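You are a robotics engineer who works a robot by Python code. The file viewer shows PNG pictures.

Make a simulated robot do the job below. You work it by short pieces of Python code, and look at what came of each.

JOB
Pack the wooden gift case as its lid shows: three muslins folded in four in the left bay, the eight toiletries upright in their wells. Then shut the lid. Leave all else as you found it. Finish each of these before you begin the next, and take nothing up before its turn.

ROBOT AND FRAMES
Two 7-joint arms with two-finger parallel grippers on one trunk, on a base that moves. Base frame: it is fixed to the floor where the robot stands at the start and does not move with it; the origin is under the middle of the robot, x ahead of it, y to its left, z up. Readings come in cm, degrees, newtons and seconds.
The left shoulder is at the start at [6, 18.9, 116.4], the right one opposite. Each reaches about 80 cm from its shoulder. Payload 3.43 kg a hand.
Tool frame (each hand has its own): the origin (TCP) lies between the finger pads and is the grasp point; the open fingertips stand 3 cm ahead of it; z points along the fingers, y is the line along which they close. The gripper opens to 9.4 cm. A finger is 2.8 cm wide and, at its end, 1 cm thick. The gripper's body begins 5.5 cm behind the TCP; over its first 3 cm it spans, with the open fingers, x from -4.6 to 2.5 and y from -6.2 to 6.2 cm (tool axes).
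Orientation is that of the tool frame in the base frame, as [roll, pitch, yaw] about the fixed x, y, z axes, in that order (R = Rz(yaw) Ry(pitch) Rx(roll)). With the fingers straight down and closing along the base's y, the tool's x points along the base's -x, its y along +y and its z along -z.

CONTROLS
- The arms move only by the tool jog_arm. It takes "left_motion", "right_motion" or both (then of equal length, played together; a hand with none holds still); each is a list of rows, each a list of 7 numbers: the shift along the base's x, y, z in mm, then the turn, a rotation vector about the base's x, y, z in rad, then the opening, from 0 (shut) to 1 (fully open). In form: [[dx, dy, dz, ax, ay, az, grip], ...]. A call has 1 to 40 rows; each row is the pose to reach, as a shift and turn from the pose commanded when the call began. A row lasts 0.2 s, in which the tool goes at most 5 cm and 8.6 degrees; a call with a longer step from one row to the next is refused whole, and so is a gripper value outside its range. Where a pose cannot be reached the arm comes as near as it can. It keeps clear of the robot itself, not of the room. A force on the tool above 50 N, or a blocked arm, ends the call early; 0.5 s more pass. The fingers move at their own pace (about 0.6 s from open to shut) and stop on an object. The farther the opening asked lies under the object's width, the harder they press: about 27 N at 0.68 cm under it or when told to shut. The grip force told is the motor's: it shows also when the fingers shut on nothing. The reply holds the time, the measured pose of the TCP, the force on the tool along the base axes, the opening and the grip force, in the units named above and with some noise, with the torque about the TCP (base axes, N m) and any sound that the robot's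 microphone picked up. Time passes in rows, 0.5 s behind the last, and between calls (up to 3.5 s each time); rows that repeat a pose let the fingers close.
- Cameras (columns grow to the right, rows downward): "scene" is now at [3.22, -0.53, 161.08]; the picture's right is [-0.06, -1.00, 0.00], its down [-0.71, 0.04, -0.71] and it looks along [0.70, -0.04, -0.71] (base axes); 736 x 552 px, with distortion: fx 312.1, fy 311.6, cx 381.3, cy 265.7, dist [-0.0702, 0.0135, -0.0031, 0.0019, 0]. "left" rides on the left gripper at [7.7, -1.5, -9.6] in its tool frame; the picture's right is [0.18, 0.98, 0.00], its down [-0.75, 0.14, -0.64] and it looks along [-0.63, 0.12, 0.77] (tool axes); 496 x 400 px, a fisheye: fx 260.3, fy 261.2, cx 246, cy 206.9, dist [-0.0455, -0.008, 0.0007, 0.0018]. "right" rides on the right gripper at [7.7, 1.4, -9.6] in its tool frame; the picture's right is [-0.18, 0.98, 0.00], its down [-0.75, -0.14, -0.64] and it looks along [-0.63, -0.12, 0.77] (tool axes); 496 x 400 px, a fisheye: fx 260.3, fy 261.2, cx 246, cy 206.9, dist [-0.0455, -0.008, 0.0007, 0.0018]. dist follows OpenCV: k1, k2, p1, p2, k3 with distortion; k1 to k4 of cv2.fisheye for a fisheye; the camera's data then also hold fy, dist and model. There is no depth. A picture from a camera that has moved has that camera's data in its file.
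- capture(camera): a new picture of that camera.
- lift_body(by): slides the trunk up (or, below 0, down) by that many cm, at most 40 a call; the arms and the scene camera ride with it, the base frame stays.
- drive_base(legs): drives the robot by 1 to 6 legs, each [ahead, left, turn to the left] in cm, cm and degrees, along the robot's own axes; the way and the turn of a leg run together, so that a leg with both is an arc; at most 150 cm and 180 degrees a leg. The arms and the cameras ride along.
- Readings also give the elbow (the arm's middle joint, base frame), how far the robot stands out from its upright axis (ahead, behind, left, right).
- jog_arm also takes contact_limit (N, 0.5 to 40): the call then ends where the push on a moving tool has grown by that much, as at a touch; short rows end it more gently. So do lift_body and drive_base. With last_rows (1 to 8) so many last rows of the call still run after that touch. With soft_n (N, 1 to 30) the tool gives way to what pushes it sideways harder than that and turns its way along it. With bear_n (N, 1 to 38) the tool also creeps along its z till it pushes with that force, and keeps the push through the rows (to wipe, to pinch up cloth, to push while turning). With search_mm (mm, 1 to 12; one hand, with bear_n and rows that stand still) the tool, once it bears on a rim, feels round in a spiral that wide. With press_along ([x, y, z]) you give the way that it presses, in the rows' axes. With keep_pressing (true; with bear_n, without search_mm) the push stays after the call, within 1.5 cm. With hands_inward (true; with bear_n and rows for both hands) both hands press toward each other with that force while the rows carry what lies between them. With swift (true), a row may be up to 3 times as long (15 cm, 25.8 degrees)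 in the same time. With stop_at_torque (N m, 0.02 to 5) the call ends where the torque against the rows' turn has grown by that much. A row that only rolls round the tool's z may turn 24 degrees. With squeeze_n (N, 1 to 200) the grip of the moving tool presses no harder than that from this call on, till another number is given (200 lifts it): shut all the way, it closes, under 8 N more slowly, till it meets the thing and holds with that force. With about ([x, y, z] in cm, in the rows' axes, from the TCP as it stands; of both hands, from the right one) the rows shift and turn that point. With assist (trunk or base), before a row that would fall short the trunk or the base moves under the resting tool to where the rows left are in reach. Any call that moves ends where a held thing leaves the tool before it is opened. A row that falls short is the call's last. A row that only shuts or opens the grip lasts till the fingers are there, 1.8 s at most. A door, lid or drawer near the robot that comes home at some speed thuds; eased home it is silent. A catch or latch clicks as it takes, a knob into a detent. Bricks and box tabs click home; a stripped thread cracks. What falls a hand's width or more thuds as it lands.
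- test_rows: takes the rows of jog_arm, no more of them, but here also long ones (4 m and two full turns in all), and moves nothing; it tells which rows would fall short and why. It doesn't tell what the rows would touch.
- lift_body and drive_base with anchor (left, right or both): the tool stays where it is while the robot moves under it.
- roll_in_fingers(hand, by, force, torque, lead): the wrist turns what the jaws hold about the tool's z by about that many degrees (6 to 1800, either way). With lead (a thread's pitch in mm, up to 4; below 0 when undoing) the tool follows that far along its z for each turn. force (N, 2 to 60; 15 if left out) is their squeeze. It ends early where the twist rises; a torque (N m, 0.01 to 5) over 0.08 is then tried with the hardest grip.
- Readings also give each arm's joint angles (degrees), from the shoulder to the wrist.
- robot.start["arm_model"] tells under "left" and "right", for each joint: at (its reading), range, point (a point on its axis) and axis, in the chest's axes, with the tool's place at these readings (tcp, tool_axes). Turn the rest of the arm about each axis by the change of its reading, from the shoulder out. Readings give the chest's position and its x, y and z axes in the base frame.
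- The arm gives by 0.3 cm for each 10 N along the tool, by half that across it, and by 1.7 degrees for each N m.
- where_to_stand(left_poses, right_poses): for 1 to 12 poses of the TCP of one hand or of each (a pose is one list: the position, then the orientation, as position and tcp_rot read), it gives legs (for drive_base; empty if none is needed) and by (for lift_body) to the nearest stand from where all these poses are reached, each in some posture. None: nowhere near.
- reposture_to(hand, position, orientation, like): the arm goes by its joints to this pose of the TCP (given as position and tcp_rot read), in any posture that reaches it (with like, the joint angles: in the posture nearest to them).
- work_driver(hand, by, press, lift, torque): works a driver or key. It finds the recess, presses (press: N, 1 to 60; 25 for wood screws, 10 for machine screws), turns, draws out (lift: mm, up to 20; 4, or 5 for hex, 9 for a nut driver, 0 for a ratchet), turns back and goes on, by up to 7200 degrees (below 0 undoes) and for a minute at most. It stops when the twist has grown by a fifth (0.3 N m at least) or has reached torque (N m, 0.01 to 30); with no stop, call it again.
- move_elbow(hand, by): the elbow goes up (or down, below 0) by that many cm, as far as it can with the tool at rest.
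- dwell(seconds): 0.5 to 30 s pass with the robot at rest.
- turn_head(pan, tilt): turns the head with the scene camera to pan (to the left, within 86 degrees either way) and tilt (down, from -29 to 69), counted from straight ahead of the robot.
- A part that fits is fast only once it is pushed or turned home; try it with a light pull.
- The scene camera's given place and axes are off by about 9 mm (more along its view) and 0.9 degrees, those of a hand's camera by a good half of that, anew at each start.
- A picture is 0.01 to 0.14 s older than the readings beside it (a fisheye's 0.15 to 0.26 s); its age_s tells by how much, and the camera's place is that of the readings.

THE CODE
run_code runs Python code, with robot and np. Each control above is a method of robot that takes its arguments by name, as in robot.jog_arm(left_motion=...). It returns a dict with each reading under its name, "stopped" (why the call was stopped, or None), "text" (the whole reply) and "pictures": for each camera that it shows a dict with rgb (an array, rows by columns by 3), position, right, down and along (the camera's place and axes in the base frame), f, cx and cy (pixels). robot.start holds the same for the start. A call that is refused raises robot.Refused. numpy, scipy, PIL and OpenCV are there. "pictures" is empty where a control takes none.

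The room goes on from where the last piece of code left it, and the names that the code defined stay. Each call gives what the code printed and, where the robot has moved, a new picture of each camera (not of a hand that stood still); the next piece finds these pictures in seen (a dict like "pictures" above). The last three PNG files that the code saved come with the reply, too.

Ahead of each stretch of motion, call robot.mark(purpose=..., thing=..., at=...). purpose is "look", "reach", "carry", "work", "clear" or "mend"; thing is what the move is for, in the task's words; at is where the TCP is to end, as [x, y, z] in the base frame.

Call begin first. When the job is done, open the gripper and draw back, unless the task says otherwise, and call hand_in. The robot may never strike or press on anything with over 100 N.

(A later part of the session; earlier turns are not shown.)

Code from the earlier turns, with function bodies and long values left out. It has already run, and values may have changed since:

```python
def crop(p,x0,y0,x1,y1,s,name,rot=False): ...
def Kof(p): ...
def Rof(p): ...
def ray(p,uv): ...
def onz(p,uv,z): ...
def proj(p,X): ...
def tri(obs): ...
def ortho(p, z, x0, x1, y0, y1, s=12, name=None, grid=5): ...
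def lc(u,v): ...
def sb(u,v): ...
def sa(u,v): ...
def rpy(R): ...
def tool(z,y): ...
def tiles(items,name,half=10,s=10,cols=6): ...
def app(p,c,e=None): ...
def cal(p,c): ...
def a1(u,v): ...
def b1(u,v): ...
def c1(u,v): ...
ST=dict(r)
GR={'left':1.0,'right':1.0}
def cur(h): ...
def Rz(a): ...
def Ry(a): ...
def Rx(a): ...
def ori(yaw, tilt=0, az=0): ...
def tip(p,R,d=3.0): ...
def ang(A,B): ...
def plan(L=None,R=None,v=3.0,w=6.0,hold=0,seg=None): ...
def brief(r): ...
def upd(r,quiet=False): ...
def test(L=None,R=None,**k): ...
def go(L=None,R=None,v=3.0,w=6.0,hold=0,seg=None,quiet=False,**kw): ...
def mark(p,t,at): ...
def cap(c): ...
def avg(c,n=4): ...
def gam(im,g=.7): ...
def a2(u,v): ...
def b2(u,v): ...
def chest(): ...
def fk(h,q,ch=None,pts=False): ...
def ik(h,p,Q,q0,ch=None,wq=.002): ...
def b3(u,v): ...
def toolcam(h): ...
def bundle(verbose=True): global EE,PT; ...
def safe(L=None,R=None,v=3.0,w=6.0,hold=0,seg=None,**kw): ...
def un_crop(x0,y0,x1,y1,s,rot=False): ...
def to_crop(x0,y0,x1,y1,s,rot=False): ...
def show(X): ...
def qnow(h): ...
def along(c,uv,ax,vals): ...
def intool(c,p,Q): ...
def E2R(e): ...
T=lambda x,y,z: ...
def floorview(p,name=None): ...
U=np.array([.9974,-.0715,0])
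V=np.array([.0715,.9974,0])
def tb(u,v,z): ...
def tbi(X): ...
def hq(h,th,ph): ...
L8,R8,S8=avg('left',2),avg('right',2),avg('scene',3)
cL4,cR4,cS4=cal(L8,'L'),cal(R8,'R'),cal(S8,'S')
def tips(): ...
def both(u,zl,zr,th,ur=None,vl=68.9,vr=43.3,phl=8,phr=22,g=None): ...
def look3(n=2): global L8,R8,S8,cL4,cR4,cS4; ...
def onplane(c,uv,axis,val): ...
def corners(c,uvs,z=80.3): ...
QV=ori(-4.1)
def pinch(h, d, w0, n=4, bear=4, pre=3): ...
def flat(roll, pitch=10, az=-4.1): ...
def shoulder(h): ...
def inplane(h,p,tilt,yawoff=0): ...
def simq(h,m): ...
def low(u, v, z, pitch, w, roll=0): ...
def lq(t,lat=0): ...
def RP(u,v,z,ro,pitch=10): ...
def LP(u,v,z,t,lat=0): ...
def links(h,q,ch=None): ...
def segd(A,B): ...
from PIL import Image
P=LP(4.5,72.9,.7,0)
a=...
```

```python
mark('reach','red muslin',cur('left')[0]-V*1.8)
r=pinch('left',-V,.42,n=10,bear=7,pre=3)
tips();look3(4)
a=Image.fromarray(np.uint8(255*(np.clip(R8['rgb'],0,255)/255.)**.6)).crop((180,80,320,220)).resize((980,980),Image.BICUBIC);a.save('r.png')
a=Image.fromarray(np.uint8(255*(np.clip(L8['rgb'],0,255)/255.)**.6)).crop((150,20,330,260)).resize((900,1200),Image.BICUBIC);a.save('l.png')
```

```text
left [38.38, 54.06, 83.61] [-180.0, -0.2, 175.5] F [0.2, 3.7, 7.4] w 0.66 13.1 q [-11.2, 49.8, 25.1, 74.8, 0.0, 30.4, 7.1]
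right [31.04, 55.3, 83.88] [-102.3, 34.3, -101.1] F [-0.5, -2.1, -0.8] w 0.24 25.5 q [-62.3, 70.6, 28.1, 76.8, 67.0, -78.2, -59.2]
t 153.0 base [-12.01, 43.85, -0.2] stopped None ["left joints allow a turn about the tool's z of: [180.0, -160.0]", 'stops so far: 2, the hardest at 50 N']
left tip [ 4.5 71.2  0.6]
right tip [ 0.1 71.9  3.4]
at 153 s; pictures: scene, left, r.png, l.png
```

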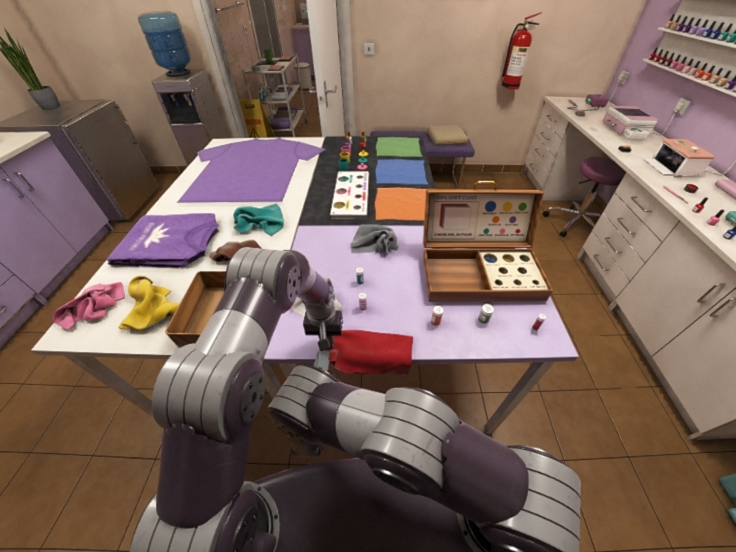

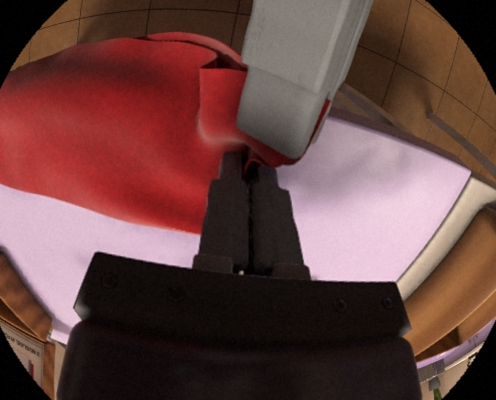

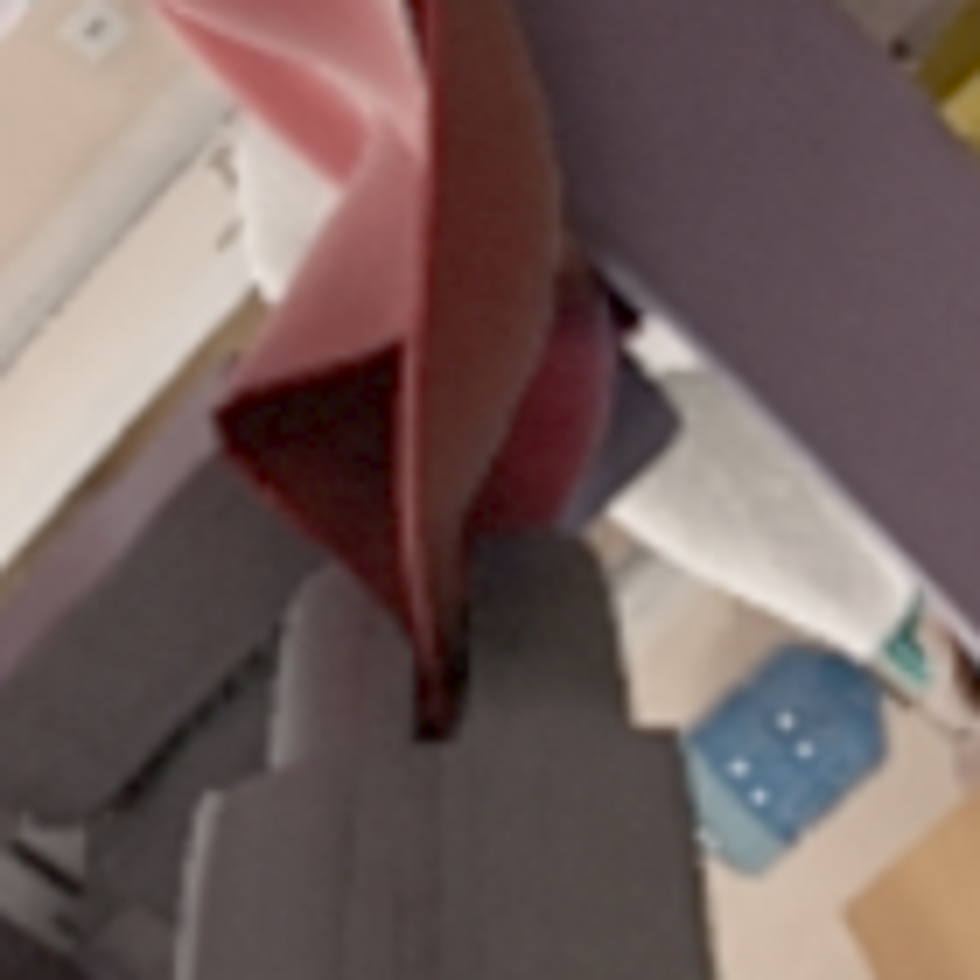

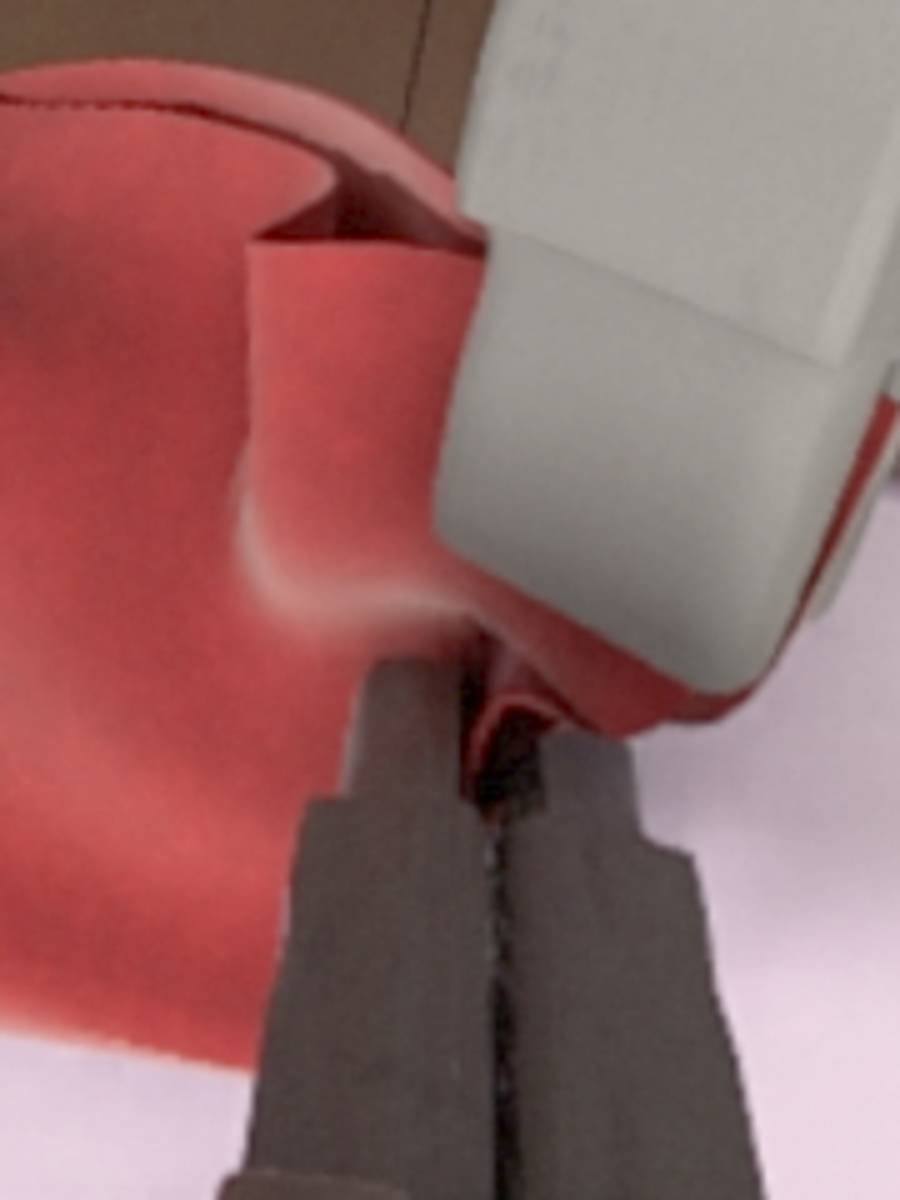

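```python
p,Q=cur('right');B=np.array([-12,43.85,0])
W=[(p,Q,.3),(p-6*Q[:,2]+[0,0,0],Q,.35),
   inplane('right',B+[35,-5,92],75)+(.4,),
   inplane('right',B+[33,-20,100],45)+(.45,),
   (B+[27,-30,104],ori(-15,10,-20),.45)]
m=plan(R=W,v=4,w=7.5);print(len(m['right_motion']))
print(robot.test_rows(**m)['text'])
for a in simq('right',m)[::2]:print(a)
```

```text
23
right hand would fall short: row 3, 4, 5, 6, 7, 8, 9, 10, 11, 12, 13, 14, 15, 16, 17, 18, 19, 20, 21, 22, 23 (row 3: the arm would meet the other arm; short by 2.1 cm and 0.0 degrees; another posture of the arm reaches the last pose; with assist the robot looks for a place from which the rows are in reach)
([-62.0, 71.0, 28.0, 77.0, 67.0, -78.0, -59.0], 0.0)
([-70.0, 68.0, 30.0, 81.0, 74.0, -79.0, -56.0], 0.0)
([-71.0, 59.0, 35.0, 90.0, 68.0, -78.0, -40.0], 0.0)
([-66.0, 50.0, 43.0, 101.0, 54.0, -82.0, -18.0], 0.0)
([-54.0, 44.0, 52.0, 110.0, 35.0, -95.0, -1.0], 0.0)
([-30.0, 40.0, 59.0, 116.0, 5.0, -110.0, 1.0], 0.0)
([-19.0, 30.0, 54.0, 131.0, 1.0, -102.0, 2.0], 0.0)
([-7.0, 19.0, 42.0, 147.0, -1.0, -84.0, 1.0], 0.0)
([3.0, -7.0, 42.0, 147.0, -0.0, -47.0, 0.0], 0.0)
([16.0, -12.0, 30.0, 147.0, -18.0, -17.0, 10.0], 0.0)
([25.0, -7.0, 15.0, 147.0, -148.0, -8.0, 136.0], 0.02)
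([33.0, -2.0, 7.0, 147.0, -164.0, -17.0, 147.0], 1.36)
at 153 s; pictures: scene
```

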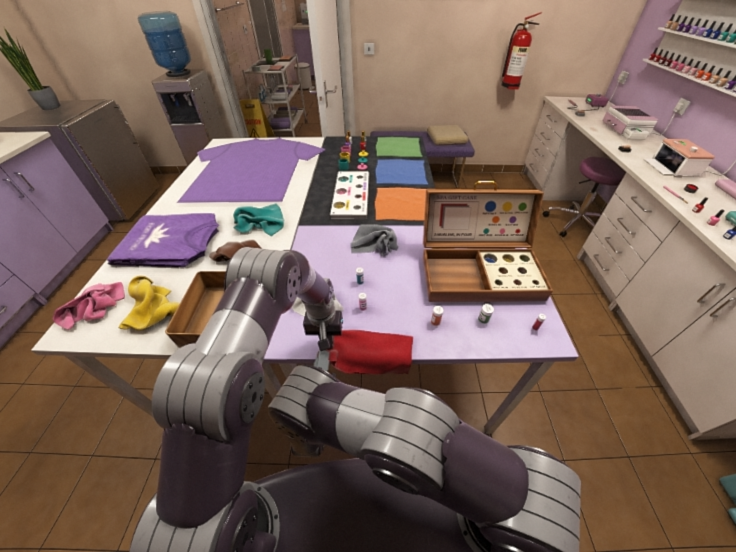

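```python
p,Q=cur('right');t0=p+3*Q[:,2]
for az,dv,dz,back in [(10,0,0,4.5),(15,0,0,4.5),(20,-1,0,4.5),(25,-1,0,4.5),(15,-1,-1,4.5)]:
    Q1=Rz(az)@Q;t1=t0-back*U+dv*V+[0,0,dz]
    Q2=Rz(az+5)@Q;t2=t0-6*U-10*V+[0,0,2]
    W=[(p,Q,.28),(t1-3*Q1[:,2],Q1,.35),(t2-3*Q2[:,2],Q2,.35),
       inplane('right',B+[39,-10,93],65)+(.4,),
       inplane('right',B+[36,-22,99],30)+(.45,),
       inplane('right',B+[33,-29,103],5)+(.45,)]
    m=plan(R=W,v=4,w=7.5);print(az,len(m['right_motion']),robot.test_rows(**m)['text'][:260])
for a in simq('right',m)[::2]:print(a)
```

```text
10 24 right hand would fall short: row 3, 4, 5, 6, 7, 8, 9, 10, 11, 12, 13, 14, 15, 16, 17, 18, 19, 20, 21, 22, 23, 24 (row 3: the arm would meet the robot's body; short by 0.7 cm and 1.0 degrees; another posture of the arm reaches the last pose; with assist the rob
15 26 right hand would fall short: row 4, 5, 6, 7, 9, 10, 11, 12, 13, 14, 15, 16, 17, 18, 19, 20, 21, 22, 23, 24, 25, 26 (row 4: the arm would meet the robot's body; short by 0.6 cm and 2.0 degrees; another posture of the arm reaches the last pose; with assist the r
20 25 right hand would fall short: row 10, 11, 12, 13, 14, 15, 16, 17, 18, 19, 20, 21, 22, 23, 24, 25 (row 10: the arm would meet the robot's body; short by 1.5 cm and 7.0 degrees; another posture of the arm reaches the last pose; with assist the robot looks for a p
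25 26 right hand would fall short: row 12, 13, 14, 15, 16, 17, 18, 19, 20, 21, 22, 23, 24, 25, 26 (row 12: the arm would meet the robot's body; short by 1.6 cm and 9.0 degrees; another posture of the arm reaches the last pose; with assist the robot looks for a place
15 24 right hand would fall short: row 5, 8, 9, 10, 11, 12, 13, 14, 15, 16, 17, 18, 19, 20, 21, 22, 23, 24 (row 5: the arm would meet the robot's body; short by 1.8 cm and 1.0 degrees; another posture of the arm reaches the last pose; with assist the robot looks for
([-62.0, 71.0, 28.0, 77.0, 67.0, -78.0, -59.0], 0.0)
([-63.0, 68.0, 33.0, 82.0, 57.0, -82.0, -51.0], 0.0)
([-60.0, 63.0, 43.0, 94.0, 46.0, -93.0, -41.0], 0.0)
([-49.0, 56.0, 50.0, 104.0, 34.0, -104.0, -33.0], 0.0)
([-41.0, 50.0, 51.0, 111.0, 27.0, -103.0, -21.0], 0.0)
([-32.0, 43.0, 50.0, 118.0, 17.0, -100.0, -12.0], 0.0)
([-21.0, 37.0, 48.0, 124.0, 6.0, -96.0, -4.0], 0.0)
([-12.0, 28.0, 41.0, 134.0, 0.0, -82.0, 1.0], 0.0)
([-3.0, 18.0, 29.0, 144.0, -1.0, -57.0, 2.0], 0.0)
([5.0, 11.0, 18.0, 147.0, -1.0, -28.0, 1.0], 0.0)
([13.0, 13.0, 2.0, 147.0, -28.0, -2.0, 28.0], 0.02)
([20.0, 13.0, -1.0, 139.0, 1.0, 21.0, -1.0], 0.0)
at 153 s; pictures: scene
```

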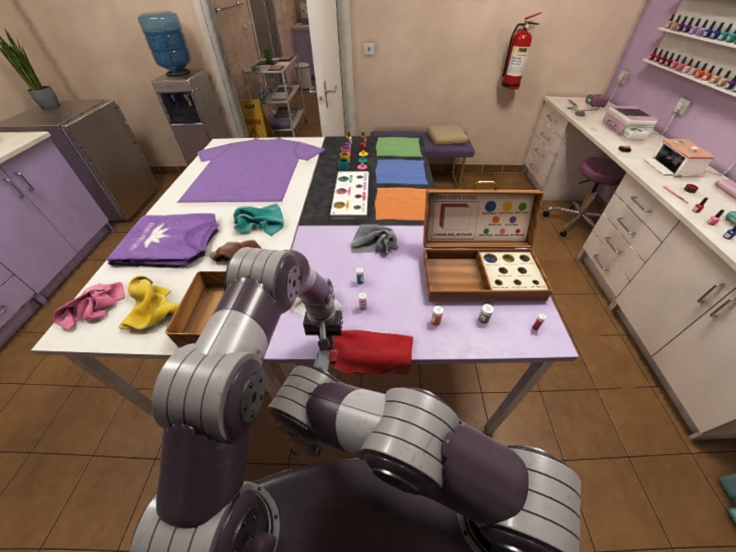

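```python
p,Q=cur('right');t0=p+3*Q[:,2]
for az,pz,dz in [(22,10,3),(22,20,5),(25,15,5)]:
    Q1=Rz(az)@Q;t1=t0-4.5*U-1*V
    Q2=Rz(az+5)@Ry(pz)@Q;t2=t0-4.5*U-11*V+[0,0,dz]
    W=[(p,Q,.28),(t1-3*Q1[:,2],Q1,.35),(t2-3*Q2[:,2],Q2,.35),
       inplane('right',B+[43,-12,95],50)+(.4,),
       inplane('right',B+[39,-22,100],22)+(.45,),
       inplane('right',B+[35,-28,103],3)+(.45,)]
    m=plan(R=W,v=4,w=7.5);t=robot.test_rows(**m)['text'];print(az,len(m['right_motion']),t[:300])
    if 'every row' in t: break
for a in simq('right',m)[::2]:print(a)
```

```text
22 24 every row is in reach
([-62.0, 71.0, 28.0, 77.0, 67.0, -78.0, -59.0], 0.0)
([-62.0, 67.0, 33.0, 83.0, 55.0, -82.0, -52.0], 0.0)
([-58.0, 63.0, 40.0, 92.0, 38.0, -90.0, -46.0], 0.0)
([-40.0, 51.0, 46.0, 110.0, 17.0, -97.0, -48.0], 0.0)
([-32.0, 44.0, 46.0, 118.0, 12.0, -95.0, -39.0], 0.0)
([-26.0, 38.0, 43.0, 123.0, 10.0, -87.0, -28.0], 0.0)
([-21.0, 33.0, 38.0, 127.0, 7.0, -76.0, -18.0], 0.0)
([-15.0, 28.0, 32.0, 130.0, 3.0, -64.0, -6.0], 0.0)
([-8.0, 21.0, 25.0, 134.0, -0.0, -44.0, 1.0], 0.0)
([1.0, 15.0, 17.0, 137.0, -2.0, -19.0, 3.0], 0.0)
([9.0, 11.0, 11.0, 134.0, 4.0, 6.0, -4.0], 0.0)
([16.0, 12.0, 7.0, 129.0, 1.0, 26.0, -1.0], 0.0)
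at 153 s; pictures: scene
```

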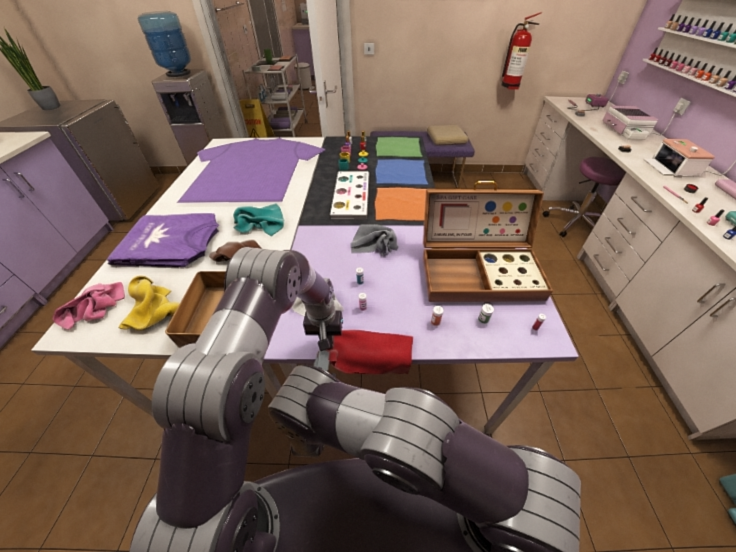

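```python
mark('clear','red muslin',W[-1][0])
r=safe(R=W,v=4,w=7.5)
look3(4)
a=Image.fromarray(np.uint8(255*(np.clip(L8['rgb'],0,255)/255.)**.7)).resize((992,800),Image.BICUBIC);a.save('l.png')
crop(S8,290,290,450,400,6,'s.png')
```

```text
left [38.33, 53.9, 83.44] [-180.0, 0.2, 175.6] F [0.3, 0.9, 2.6] w 0.27 26.7 q [-11.3, 49.6, 25.5, 75.2, 0.0, 29.4, 7.1]
right [23.0, 15.89, 102.99] [-179.9, 3.1, 162.1] F [0.0, -0.2, -0.2] w 4.2 0.0 q [17.4, 11.3, 7.1, 128.5, -0.3, 29.8, 0.6]
t 159.5 base [-12.01, 43.85, -0.2] stopped None ["right joints allow a turn about the tool's z of: [170.0, -170.0]", 'stops so far: 2, the hardest at 50 N']
at 160 s; pictures: scene, right, left, l.png, s.png
```

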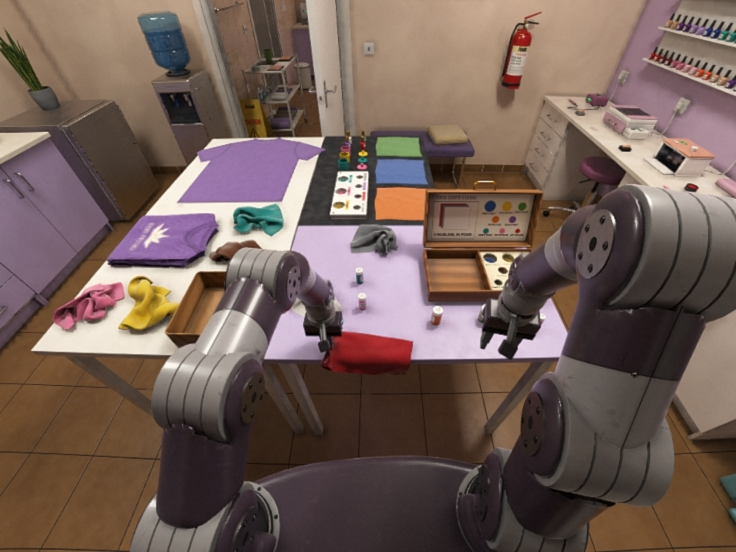

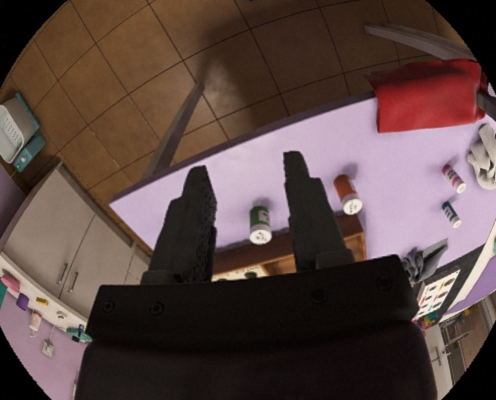

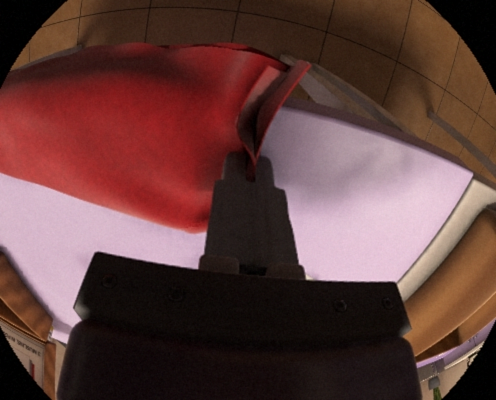

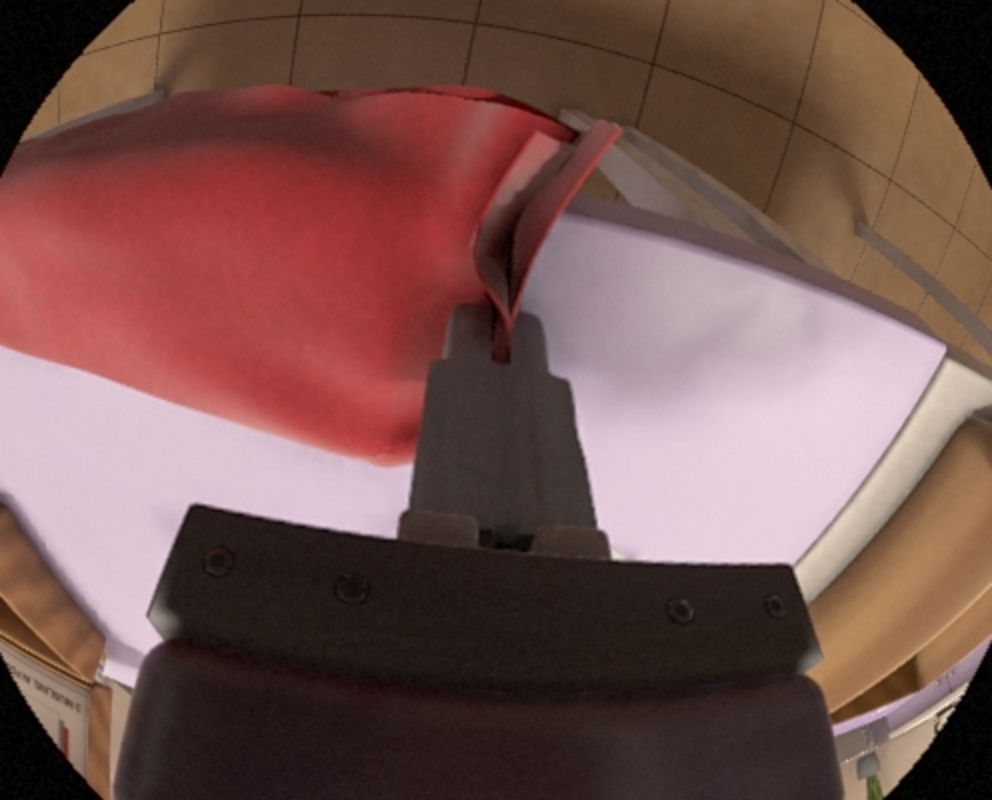

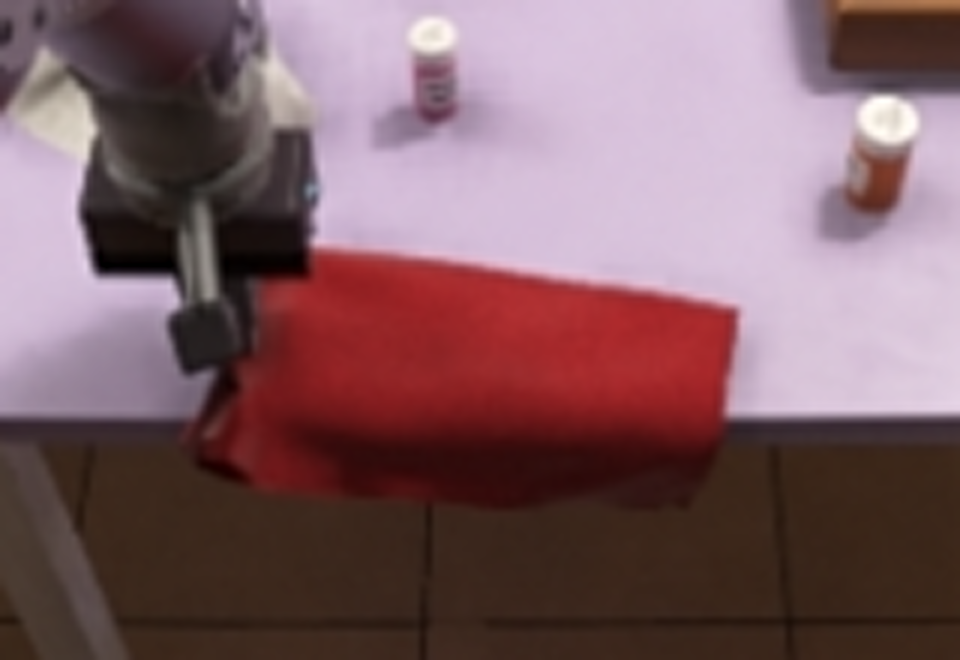

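```python
W=[LP(4.8,69.5,5,0),LP(5.3,63,15,0)]
mark('carry','red muslin',W[-1][0]+[0,0,14])
r=safe(L=W,v=2.2)
r=upd(robot.lift_body(by=14));tips()
look3(4)
a=Image.fromarray(np.uint8(255*(np.clip(L8['rgb'],0,255)/255.)**.7)).resize((992,800),Image.BICUBIC);a.save('l.png')
a=Image.fromarray(np.uint8(255*(np.clip(R8['rgb'],0,255)/255.)**.7)).resize((992,800),Image.BICUBIC);a.save('r.png')
crop(S8,280,290,450,440,6,'s.png')
```

```text
left [38.62, 45.93, 97.99] [-179.9, -0.3, 176.1] F [0.0, 0.2, -0.2] w 0.27 27.0 q [-20.6, 37.6, 17.3, 76.0, 0.2, 49.3, 16.8]
right [23.05, 15.91, 102.98] [-179.9, 3.1, 162.1] F [-0.1, -0.2, -0.1] w 4.2 0.1 q [17.3, 11.3, 7.1, 128.5, -0.3, 29.8, 0.6]
t 162.3 base [-12.01, 43.85, -0.2] stopped None ["left joints allow a turn about the tool's z of: [190.0, -150.0]", 'stops so far: 2, the hardest at 50 N']
left [38.57, 45.96, 111.81] [180.0, -0.3, 176.1] F [0.4, 0.0, -0.5] w 0.27 27.3 q [-20.6, 38.1, 15.9, 77.3, 0.2, 49.0, 16.8]
right [23.13, 15.81, 116.89] [-179.9, 3.1, 162.1] F [0.1, 0.0, -0.2] w 4.2 0.0 q [17.4, 11.0, 7.5, 128.1, -0.3, 30.2, 0.5]
t 164.9 base [-12.01, 43.85, -0.2] stopped None ['stops so far: 2, the hardest at 50 N']
left tip [ 5.3 63.1 28.8]
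right tip [-7.8 31.9 33.9]
at 165 s; pictures: scene, right, left, l.png, r.png, s.png
```

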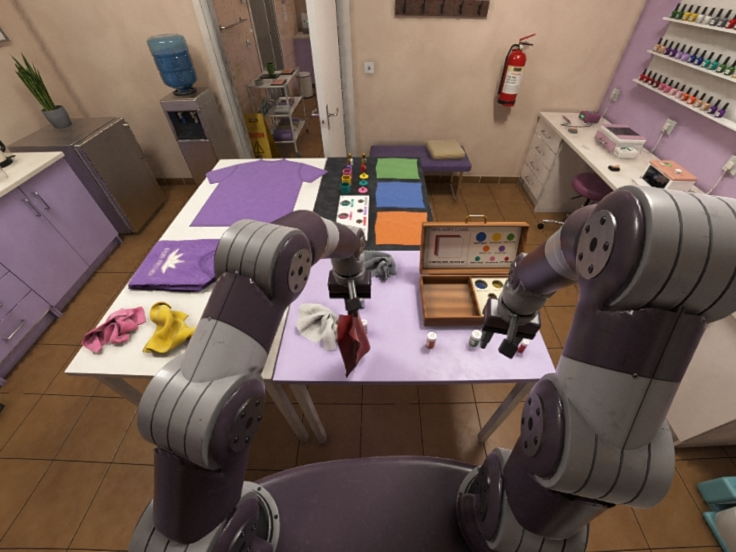

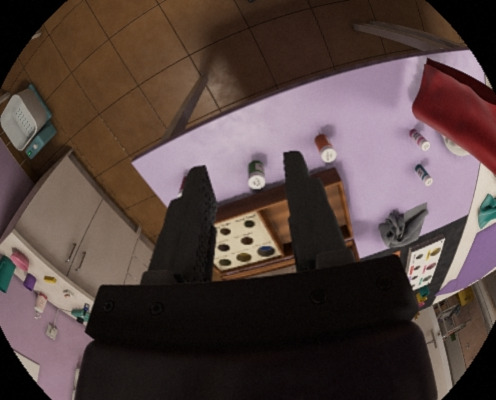

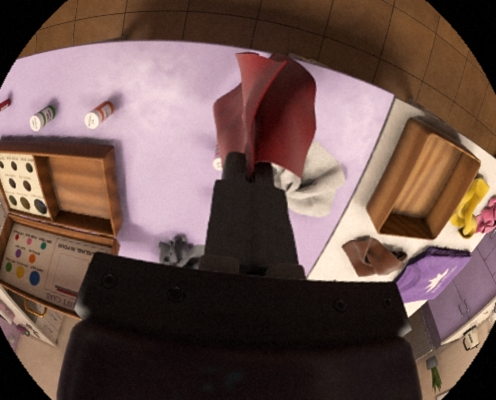

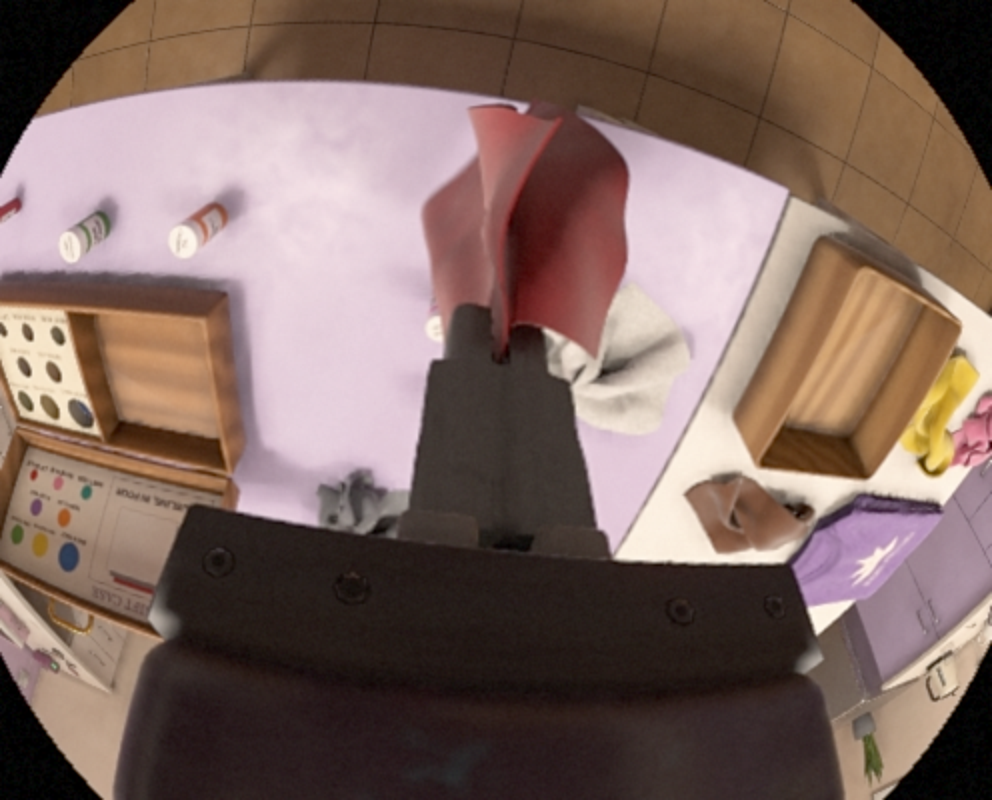

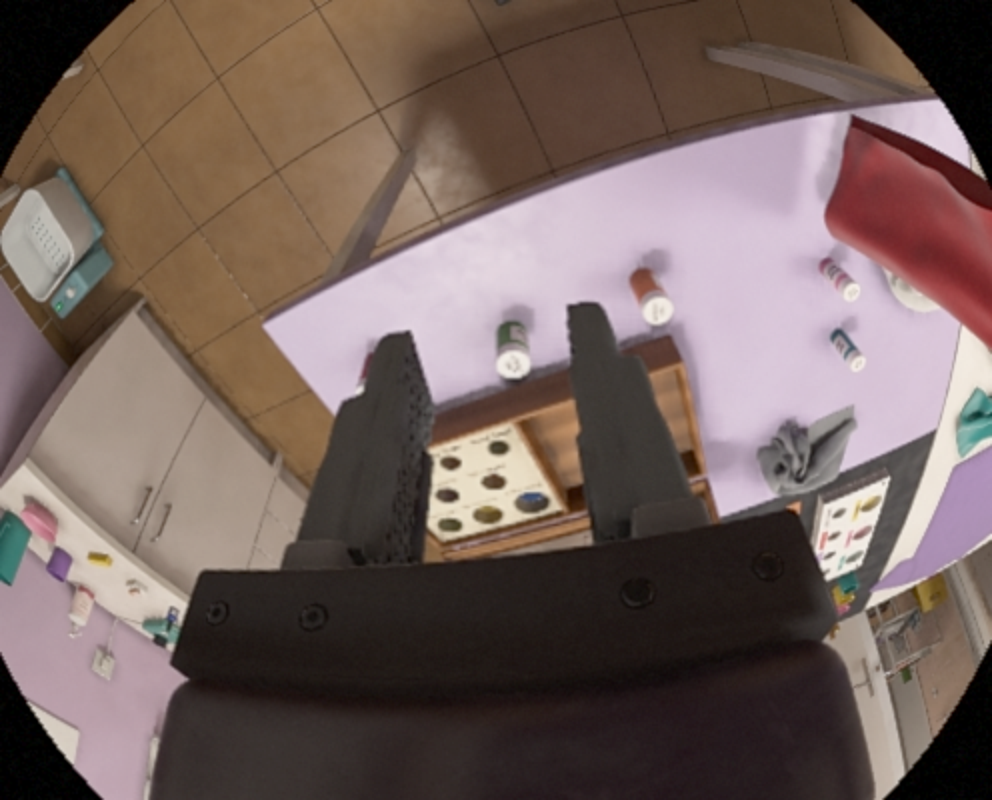

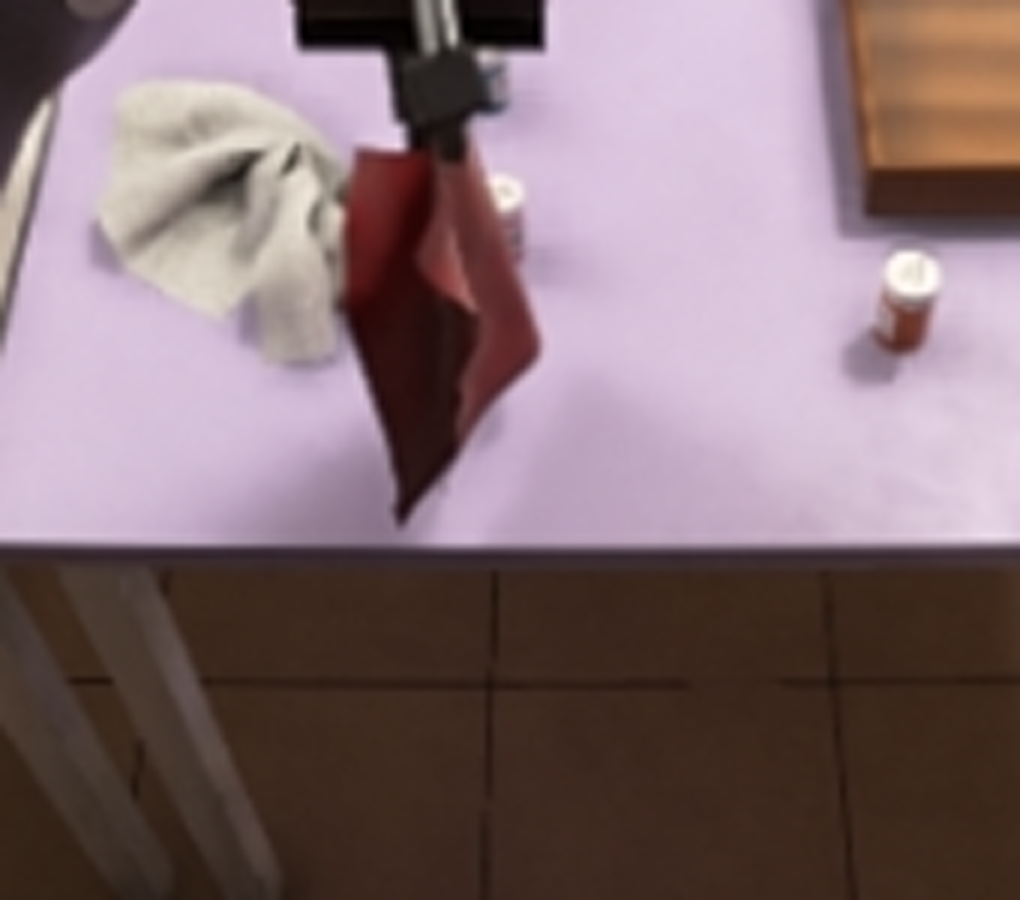

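```python
print(tri([(cS4,np.array([346.7,377.5])),(cR4,np.array([426.5,58.5]))]))
print(tri([(cS4,np.array([280+541/6,290+352/6])),(cR4,np.array([413,107]))]))
ortho(cL4,85.4,45,80,-22,30,s=20,name='o1.png');ortho(cR4,85.4,45,80,-22,30,s=20,name='o2.png');ortho(cS4,85.4,45,80,-22,30,s=20,name='o3.png')
c0,C0=chest();print(c0,ST['trunk travel left (down, up)'])
for bx,by,hd,dz in [(12,17,0,0),(12,17,0,4),(14,17,0,4),(12,17,-15,4)]:
    ch=(np.array([bx,by,c0[2]+dz]),Rz(hd));q=qnow('left');print(bx,by,hd,dz)
    for P in [(62,28,114),(62,26,109.5),(61,13,101),(60.5,5,96),(61.5,18,84.5)]:
        q,e=ik('left',np.array(P,float),QV,q,ch);print('  ',P,q,e)
```

```text
(array([33.19, 49.59, 83.04]), [array([-0.1, -0.3]), array([-0.2, -0.4])])
(array([40.98, 42.  , 85.65]), [array([-0. , -0.2]), array([-0.1, -0.3])])
[-11.59  43.92 128.58] [-86.0, 13.0]
12 17 0 0
   (62, 28, 114) [-10.  31.  17.  84.   0.  48.   6.] 0.0
   (62, 26, 109.5) [-13.  36.  19.  82.   0.  42.   8.] 0.0
   (61, 13, 101) [-28.  53.  18.  69.   0.  40.  24.] 0.0
   (60.5, 5, 96) [-36.  69.  12.  54.   0.  45.  32.] 0.0
   (61.5, 18, 84.5) [-22.  77.  19.  54.   0.  29.  18.] 0.0
12 17 0 4
   (62, 28, 114) [-10.  35.  19.  83.   0.  43.   6.] 0.0
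   (62, 26, 109.5) [-13.  41.  21.  81.   0.  38.   8.] 0.0
   (61, 13, 101) [-28.  59.  18.  66.   0.  37.  24.] 0.0
   (60.5, 5, 96) [-36.  77.  11.  49.   0.  44.  32.] 0.0
   (61.5, 18, 84.5) [-22.  87.  16.  47.   0.  30.  18.] 0.0
14 17 0 4
   (62, 28, 114) [-11.  31.  21.  88.   0.  40.   6.] 0.0
   (62, 26, 109.5) [-13.  37.  23.  85.   0.  35.   9.] 0.0
   (61, 13, 101) [-29.  55.  21.  71.   0.  33.  25.] 0.0
   (60.5, 5, 96) [-37.  72.  14.  55.   0.  39.  33.] 0.0
   (61.5, 18, 84.5) [-23.  83.  19.  53.   0.  25.  19.] 0.0
12 17 -15 4
   (62, 28, 114) [ 7. 26. 24. 95.  0. 36.  4.] 0.0
   (62, 26, 109.5) [ 4. 32. 26. 92.  0. 30.  7.] 0.0
   (61, 13, 101) [-13.  49.  25.  79.   0.  27.  24.] 0.0
   (60.5, 5, 96) [-22.  64.  20.  64.   0.  32.  33.] 0.0
   (61.5, 18, 84.5) [-7. 77. 25. 60.  0. 18. 18.] 0.0
at 165 s; pictures: o1.png, o2.png, o3.png
```

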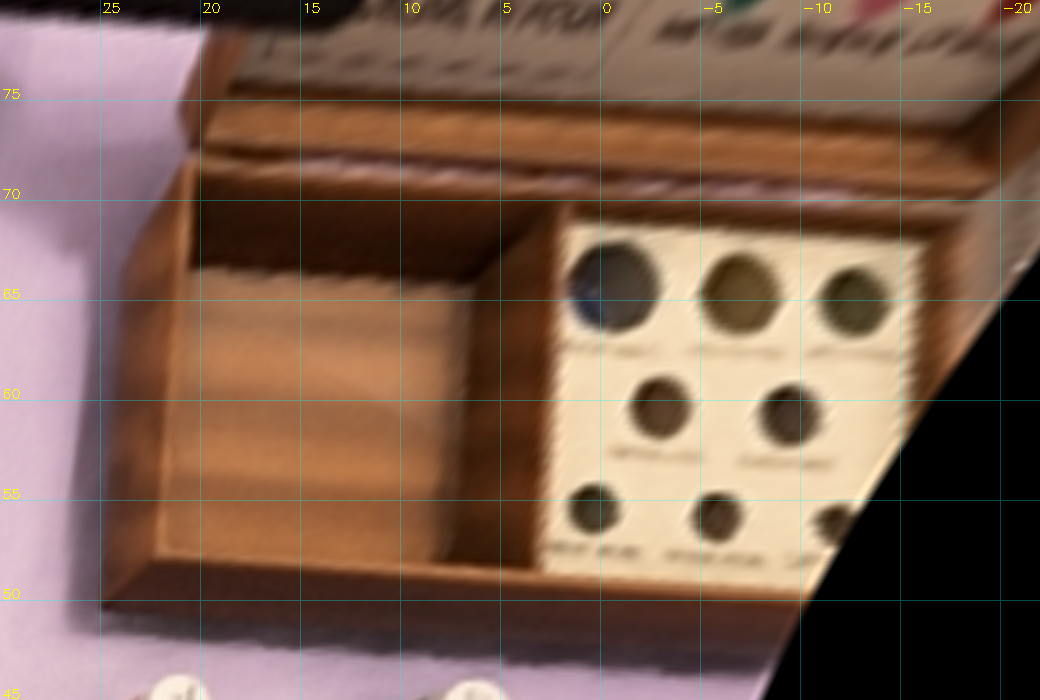

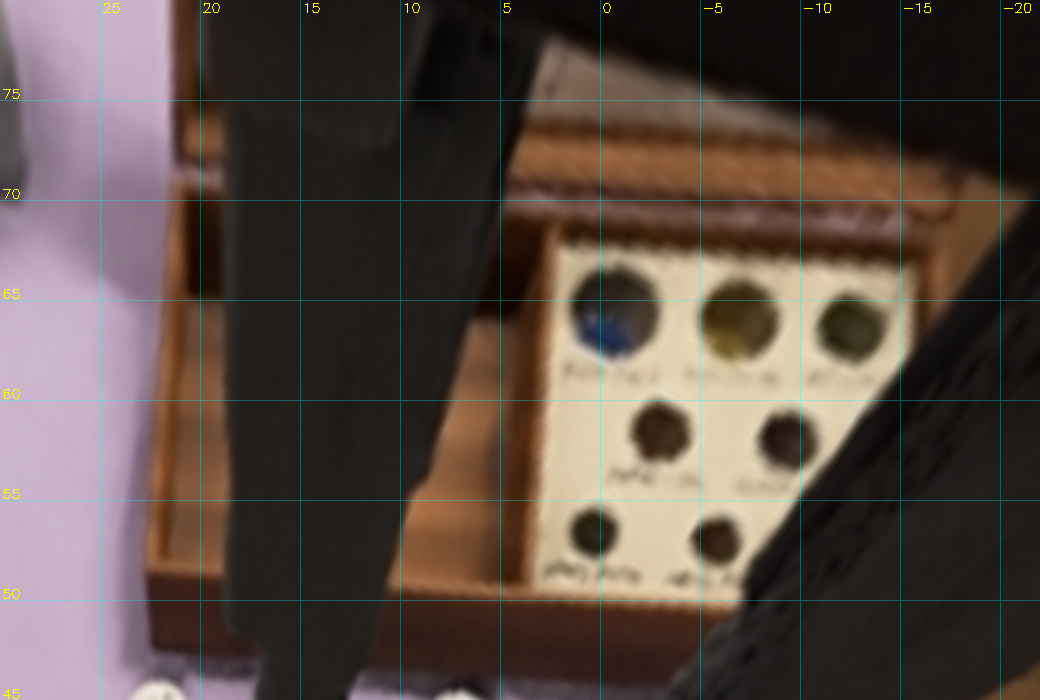

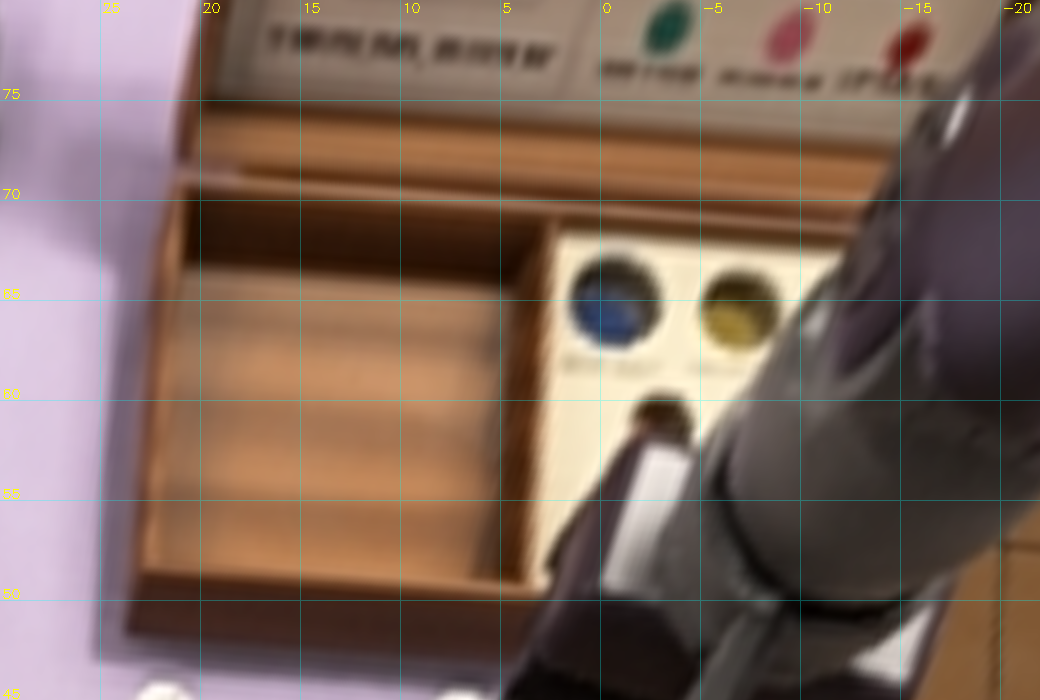

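```python
mark('carry','red muslin',(61.4,32.5,116.5))
r=upd(robot.lift_body(by=5),True)
r=upd(robot.drive_base(legs=[[22.8,-13.4,0]]));tips()
look3(4)
a=Image.fromarray(np.uint8(255*(np.clip(L8['rgb'],0,255)/255.)**.7)).resize((992,800),Image.BICUBIC);a.save('l.png')
a=Image.fromarray(np.uint8(255*(np.clip(R8['rgb'],0,255)/255.)**.7)).resize((992,800),Image.BICUBIC);a.save('r.png')
crop(S8,280,270,560,440,4,'s.png')
```

```text
left [61.57, 32.42, 116.93] [180.0, -0.3, 176.3] F [0.0, 0.5, -0.7] w 0.27 27.1 q [-20.6, 38.0, 15.7, 77.5, 0.2, 48.9, 16.9]
right [46.22, 2.24, 121.95] [-179.9, 3.1, 162.3] F [0.0, 0.0, -0.3] w 4.2 0.1 q [17.3, 10.9, 7.5, 128.3, -0.3, 30.2, 0.6]
t 169.0 base [10.96, 30.79, 0.0] stopped None ['stops so far: 2, the hardest at 50 N']
left tip [29.2 51.2 33.9]
right tip [16.2 20.  39. ]
at 169 s; pictures: scene, right, left, l.png, r.png, s.png
```

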